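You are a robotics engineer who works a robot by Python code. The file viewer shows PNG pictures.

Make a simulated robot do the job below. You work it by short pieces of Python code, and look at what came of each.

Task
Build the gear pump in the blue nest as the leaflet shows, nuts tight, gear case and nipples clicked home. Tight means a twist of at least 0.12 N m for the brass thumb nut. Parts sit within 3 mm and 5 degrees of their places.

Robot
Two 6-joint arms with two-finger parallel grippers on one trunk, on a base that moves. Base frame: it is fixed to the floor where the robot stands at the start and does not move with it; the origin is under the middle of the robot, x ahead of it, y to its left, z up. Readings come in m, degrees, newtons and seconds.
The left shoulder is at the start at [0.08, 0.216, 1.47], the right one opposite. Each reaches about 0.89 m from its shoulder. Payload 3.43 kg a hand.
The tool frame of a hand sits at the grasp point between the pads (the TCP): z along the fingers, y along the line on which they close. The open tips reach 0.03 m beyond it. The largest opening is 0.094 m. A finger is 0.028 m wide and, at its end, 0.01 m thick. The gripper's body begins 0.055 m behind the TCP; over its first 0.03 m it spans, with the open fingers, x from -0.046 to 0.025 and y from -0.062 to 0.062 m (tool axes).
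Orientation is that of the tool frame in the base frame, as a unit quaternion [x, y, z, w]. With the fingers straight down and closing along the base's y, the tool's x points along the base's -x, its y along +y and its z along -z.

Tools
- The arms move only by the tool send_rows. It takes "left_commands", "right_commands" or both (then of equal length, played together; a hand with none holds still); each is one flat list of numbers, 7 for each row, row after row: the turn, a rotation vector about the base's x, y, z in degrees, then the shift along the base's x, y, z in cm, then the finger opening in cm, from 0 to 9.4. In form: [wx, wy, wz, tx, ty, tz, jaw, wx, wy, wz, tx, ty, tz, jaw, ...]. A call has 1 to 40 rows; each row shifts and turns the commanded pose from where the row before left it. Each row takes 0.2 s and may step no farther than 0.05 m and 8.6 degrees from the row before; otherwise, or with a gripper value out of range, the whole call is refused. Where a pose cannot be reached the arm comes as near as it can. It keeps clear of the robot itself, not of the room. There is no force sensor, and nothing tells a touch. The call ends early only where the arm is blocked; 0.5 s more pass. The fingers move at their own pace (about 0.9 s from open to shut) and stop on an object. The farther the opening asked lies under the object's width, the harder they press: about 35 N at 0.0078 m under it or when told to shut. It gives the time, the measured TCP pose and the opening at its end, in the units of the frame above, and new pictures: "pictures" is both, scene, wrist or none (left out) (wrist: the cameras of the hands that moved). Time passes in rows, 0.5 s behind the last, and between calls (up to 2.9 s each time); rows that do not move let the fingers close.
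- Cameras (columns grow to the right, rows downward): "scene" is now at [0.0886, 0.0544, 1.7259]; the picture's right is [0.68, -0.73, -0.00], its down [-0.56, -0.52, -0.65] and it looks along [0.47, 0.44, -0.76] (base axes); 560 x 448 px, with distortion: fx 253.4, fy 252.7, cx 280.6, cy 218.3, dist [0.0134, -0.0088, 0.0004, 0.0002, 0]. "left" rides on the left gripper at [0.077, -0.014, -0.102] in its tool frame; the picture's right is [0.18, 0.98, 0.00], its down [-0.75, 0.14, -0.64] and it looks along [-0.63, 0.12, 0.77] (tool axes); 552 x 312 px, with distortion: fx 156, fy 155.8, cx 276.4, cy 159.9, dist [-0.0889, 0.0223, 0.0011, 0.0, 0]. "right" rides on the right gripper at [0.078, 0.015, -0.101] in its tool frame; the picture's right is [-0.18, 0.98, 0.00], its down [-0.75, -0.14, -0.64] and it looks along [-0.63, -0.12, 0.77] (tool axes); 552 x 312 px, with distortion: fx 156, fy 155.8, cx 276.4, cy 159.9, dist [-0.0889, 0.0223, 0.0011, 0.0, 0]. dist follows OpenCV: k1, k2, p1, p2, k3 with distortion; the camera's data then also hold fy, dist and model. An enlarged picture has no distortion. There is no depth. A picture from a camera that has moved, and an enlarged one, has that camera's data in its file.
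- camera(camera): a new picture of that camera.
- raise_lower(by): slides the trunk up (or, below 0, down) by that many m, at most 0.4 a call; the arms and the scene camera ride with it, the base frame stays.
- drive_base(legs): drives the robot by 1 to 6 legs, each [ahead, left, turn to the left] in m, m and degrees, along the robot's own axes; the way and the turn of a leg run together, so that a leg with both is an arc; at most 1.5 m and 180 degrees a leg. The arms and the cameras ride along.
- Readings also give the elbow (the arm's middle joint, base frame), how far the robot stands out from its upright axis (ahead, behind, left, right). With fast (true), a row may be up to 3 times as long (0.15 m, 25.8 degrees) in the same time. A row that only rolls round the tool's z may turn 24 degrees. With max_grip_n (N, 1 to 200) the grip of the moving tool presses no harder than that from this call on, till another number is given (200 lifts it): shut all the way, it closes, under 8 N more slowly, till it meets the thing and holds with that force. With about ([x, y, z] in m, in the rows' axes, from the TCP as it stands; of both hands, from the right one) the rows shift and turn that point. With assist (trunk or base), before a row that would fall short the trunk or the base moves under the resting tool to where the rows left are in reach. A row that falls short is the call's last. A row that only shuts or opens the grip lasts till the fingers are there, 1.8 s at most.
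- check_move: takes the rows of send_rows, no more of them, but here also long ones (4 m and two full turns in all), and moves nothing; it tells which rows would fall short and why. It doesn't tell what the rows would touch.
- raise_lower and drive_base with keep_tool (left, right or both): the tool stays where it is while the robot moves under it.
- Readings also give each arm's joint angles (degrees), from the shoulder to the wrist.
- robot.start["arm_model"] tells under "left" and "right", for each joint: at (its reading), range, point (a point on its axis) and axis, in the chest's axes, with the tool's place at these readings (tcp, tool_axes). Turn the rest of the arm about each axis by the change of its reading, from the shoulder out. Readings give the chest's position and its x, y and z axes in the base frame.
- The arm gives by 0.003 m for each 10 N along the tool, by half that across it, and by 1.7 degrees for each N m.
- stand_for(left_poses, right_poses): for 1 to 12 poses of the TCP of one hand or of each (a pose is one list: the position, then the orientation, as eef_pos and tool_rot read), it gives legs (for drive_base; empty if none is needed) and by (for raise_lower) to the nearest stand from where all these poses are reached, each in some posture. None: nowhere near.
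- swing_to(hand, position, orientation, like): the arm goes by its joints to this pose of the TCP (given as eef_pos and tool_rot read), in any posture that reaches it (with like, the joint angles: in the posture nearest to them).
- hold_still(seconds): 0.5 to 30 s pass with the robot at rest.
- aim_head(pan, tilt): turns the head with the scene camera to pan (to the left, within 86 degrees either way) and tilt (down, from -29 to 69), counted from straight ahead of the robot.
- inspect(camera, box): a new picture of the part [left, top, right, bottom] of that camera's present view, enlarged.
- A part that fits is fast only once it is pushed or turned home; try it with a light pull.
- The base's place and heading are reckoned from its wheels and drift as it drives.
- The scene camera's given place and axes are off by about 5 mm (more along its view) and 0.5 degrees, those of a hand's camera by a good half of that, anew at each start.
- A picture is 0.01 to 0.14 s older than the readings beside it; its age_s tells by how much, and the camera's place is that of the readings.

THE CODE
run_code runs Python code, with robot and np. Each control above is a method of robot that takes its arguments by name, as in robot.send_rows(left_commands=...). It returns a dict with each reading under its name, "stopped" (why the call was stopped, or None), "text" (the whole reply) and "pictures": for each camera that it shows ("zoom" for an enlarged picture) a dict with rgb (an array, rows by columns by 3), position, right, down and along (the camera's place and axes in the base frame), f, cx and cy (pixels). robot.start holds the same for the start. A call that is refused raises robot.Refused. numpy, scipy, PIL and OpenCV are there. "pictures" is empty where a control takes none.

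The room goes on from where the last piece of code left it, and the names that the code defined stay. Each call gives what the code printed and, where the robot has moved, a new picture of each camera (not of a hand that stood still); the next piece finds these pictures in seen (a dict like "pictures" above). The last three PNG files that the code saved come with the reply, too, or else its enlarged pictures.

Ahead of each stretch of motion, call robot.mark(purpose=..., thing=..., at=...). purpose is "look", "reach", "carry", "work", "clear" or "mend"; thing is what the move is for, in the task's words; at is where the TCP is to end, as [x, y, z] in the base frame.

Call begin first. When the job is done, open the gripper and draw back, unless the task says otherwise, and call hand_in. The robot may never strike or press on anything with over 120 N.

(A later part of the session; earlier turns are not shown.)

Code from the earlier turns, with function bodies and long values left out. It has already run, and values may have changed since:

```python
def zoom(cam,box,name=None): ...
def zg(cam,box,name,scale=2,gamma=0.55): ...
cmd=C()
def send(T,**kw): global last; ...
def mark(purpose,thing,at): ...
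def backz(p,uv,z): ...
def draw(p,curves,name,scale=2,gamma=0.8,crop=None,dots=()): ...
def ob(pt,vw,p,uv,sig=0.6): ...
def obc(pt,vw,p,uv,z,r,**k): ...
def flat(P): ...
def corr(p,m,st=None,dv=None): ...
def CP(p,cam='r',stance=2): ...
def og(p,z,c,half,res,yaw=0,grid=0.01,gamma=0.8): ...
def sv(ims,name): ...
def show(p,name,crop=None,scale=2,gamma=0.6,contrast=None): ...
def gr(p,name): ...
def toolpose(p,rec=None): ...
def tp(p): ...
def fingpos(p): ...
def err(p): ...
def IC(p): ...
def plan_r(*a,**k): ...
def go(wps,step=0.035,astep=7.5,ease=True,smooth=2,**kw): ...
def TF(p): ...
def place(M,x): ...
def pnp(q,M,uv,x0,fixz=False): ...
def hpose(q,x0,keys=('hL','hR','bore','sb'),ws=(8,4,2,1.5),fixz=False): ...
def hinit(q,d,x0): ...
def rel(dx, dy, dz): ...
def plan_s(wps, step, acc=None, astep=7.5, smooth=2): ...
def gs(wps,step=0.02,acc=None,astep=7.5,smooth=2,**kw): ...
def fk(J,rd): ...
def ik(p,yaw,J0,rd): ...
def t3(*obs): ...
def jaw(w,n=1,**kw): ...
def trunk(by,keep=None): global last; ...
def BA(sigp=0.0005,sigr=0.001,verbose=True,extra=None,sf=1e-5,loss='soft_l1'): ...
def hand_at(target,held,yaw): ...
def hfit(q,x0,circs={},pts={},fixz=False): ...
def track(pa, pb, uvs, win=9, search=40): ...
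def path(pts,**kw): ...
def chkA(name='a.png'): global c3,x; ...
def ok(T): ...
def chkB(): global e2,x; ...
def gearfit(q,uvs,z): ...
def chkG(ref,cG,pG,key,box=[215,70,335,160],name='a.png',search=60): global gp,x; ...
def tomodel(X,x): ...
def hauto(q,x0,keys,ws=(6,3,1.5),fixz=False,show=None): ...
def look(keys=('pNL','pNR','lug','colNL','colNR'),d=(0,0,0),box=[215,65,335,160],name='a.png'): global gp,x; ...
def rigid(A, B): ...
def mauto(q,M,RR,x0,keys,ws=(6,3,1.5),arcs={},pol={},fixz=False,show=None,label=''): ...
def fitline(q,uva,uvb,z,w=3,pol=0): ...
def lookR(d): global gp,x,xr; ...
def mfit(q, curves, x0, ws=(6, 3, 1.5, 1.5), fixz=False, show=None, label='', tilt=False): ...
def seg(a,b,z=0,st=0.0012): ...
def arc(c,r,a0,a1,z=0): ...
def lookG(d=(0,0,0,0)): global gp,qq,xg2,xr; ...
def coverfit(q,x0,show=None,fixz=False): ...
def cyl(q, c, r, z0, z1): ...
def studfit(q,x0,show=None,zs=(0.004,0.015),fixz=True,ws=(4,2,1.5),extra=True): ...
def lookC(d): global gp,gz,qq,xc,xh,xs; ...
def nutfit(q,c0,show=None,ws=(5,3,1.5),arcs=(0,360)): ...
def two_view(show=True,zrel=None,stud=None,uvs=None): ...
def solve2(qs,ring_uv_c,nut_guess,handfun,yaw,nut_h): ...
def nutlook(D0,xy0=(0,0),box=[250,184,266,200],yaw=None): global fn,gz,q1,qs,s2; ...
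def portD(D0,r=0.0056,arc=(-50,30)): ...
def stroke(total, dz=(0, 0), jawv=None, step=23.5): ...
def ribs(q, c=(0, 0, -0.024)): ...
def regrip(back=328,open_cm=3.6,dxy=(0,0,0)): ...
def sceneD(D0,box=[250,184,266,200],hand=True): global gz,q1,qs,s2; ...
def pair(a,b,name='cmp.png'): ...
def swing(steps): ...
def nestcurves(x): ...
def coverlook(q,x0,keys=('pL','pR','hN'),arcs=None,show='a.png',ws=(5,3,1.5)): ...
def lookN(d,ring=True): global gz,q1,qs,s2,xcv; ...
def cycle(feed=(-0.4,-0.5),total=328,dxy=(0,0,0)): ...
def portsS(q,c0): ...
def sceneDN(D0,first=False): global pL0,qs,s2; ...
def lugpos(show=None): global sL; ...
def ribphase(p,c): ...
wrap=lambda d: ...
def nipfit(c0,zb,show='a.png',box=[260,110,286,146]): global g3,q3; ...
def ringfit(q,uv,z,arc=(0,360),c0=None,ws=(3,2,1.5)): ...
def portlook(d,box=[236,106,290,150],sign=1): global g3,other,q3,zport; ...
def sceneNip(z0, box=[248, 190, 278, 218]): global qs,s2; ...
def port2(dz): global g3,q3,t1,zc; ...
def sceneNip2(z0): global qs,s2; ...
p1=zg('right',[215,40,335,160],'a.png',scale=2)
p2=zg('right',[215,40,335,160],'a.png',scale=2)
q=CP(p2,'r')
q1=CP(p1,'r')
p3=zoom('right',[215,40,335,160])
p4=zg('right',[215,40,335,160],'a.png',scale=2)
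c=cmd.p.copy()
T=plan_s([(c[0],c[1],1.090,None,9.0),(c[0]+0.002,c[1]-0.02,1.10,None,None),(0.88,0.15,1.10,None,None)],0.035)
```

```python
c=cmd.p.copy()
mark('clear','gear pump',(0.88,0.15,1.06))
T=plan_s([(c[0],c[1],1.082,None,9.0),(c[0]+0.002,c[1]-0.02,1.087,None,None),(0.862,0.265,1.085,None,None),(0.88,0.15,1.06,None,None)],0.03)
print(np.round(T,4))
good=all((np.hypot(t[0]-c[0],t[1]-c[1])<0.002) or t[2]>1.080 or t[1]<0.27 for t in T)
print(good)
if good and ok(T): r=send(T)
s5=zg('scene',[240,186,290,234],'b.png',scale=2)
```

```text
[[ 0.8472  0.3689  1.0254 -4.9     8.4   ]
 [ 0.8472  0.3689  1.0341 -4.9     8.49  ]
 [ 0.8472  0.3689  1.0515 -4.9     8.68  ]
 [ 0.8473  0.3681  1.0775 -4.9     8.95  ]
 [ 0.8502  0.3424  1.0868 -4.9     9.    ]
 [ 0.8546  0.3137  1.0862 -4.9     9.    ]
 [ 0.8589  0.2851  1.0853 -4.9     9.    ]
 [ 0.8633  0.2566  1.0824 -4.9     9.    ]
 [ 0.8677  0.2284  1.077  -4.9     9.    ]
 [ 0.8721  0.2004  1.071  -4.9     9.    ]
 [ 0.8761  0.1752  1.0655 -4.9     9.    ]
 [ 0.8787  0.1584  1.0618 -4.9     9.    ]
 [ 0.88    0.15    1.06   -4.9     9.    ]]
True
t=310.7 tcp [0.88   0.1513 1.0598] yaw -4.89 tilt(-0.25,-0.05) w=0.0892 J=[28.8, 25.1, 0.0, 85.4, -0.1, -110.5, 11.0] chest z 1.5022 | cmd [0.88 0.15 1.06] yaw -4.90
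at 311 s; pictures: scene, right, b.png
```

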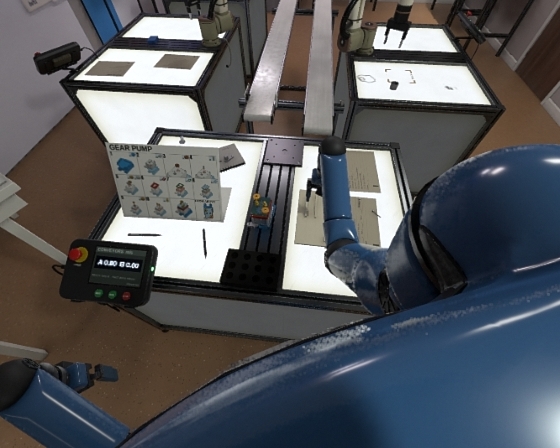

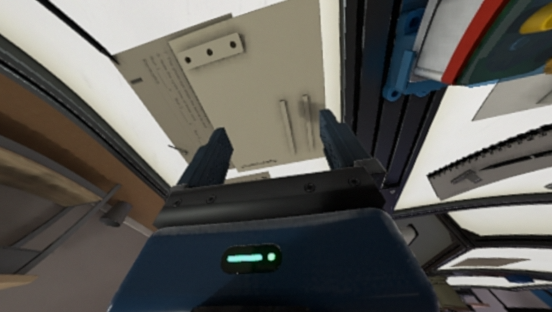

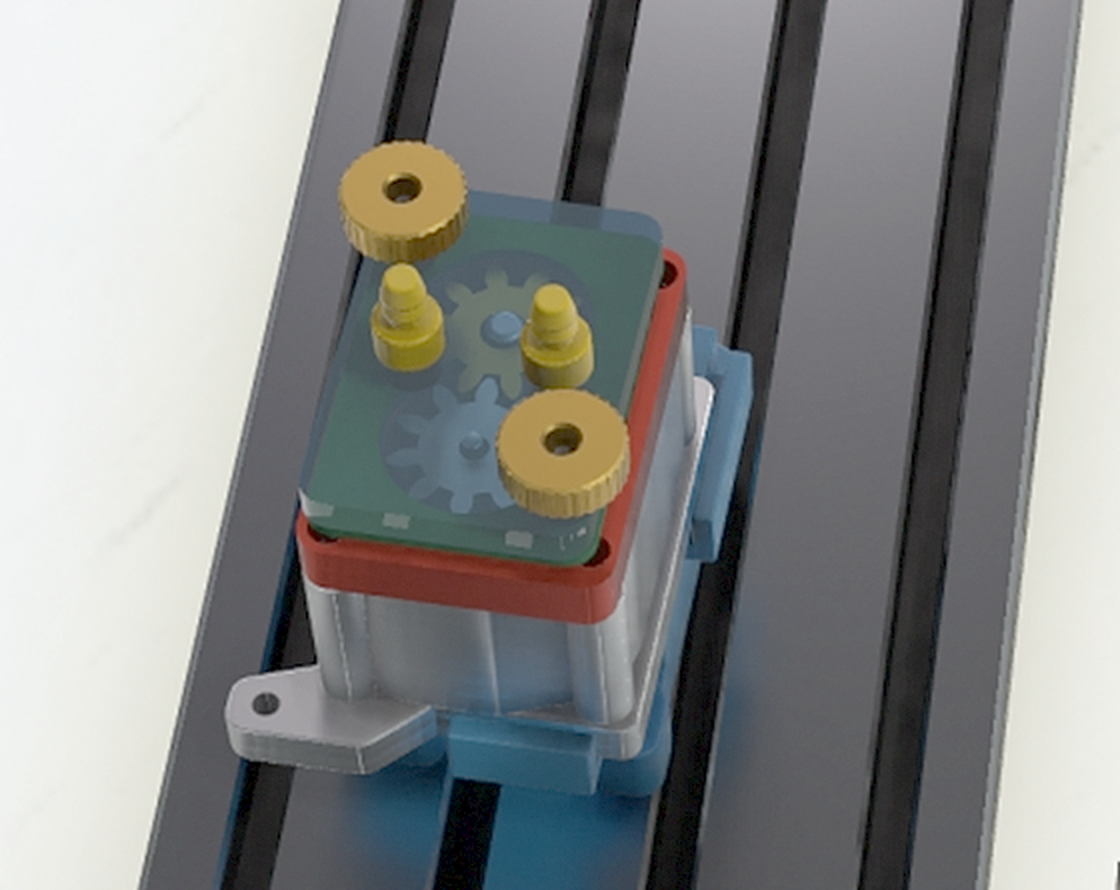

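```python
q=CP(s5,'s')
print('nest right wall top outer',fitline(q,(750,365),(715,515),0.953))
print('case right top',fitline(q,(684,275),(619,565),1.0045))
print('flange right',fitline(q,(712,400),(642,722),0.9555))
print('case front',fitline(q,(335,585),(585,620),0.9945))
print('tab front',fitline(q,(455,780),(590,793),0.940))
pr=zg('right',[370,0,552,130],'a.png',scale=2)
pl=zg('scene',[104,138,228,226],'c.png',scale=2,gamma=0.7)
```

```text
nest right wall top outer (array([[0.9022, 0.3259, 0.953 ],
       [0.8618, 0.3293, 0.953 ]]), np.float64(175.17058423313134), 0.2478542140258552)
case right top (array([[0.8846, 0.3356, 1.0045],
       [0.8115, 0.3421, 1.0045]]), np.float64(174.9251481446626), 0.07319180341560926)
flange right (array([[0.8901, 0.3322, 0.9555],
       [0.8071, 0.3388, 0.9555]]), np.float64(175.4111862176393), 0.09181575132353009)
case front (array([[0.8081, 0.398 , 0.9945],
       [0.8037, 0.3477, 0.9945]]), np.float64(-94.97603922815013), 0.10531564302179804)
tab front (array([[0.8005, 0.377 , 0.94  ],
       [0.7983, 0.3488, 0.94  ]]), np.float64(-94.48685947940857), 0.15709889238153807)
at 311 s; pictures: a.png, c.png
```

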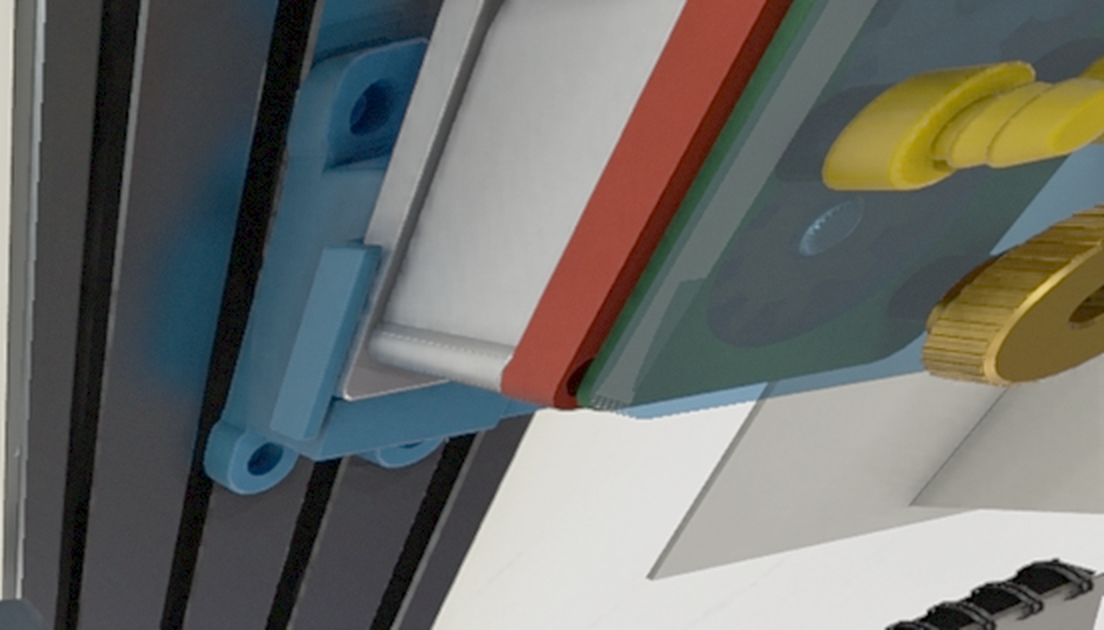

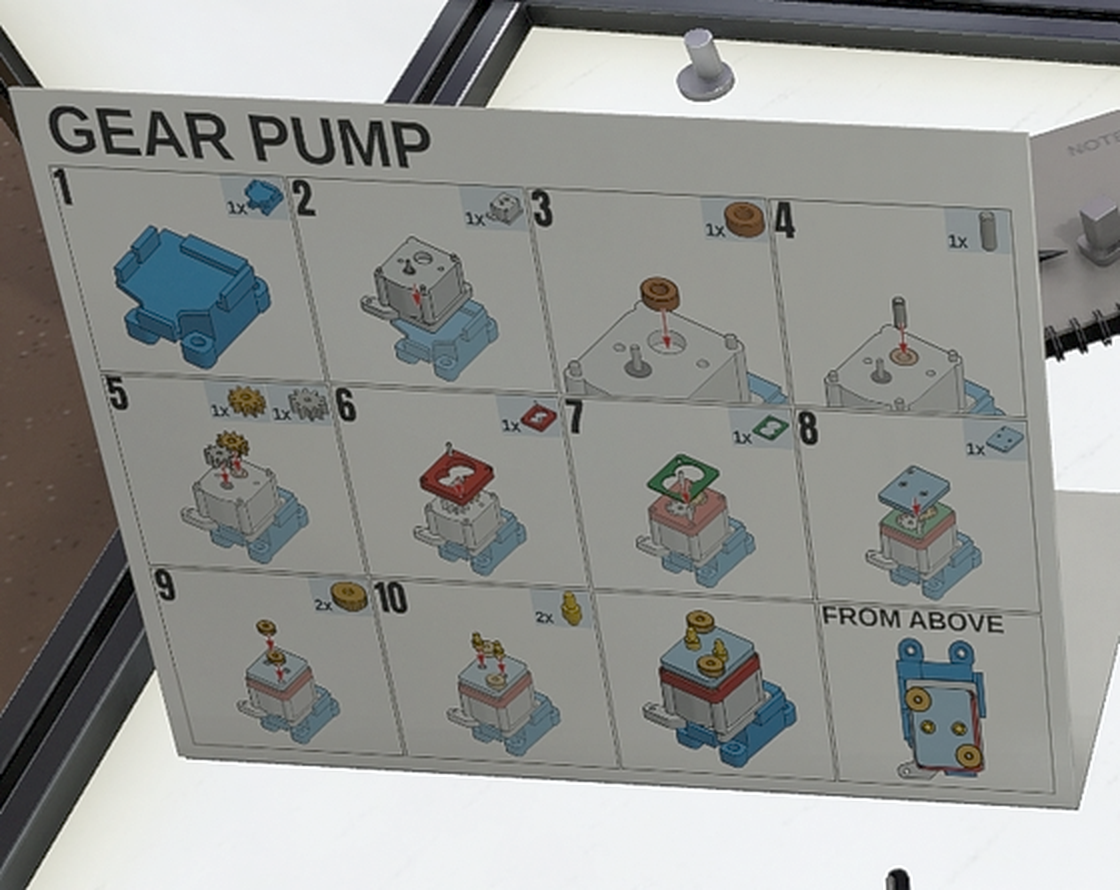

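Request:
hand_in()

```text
Handed in.
```

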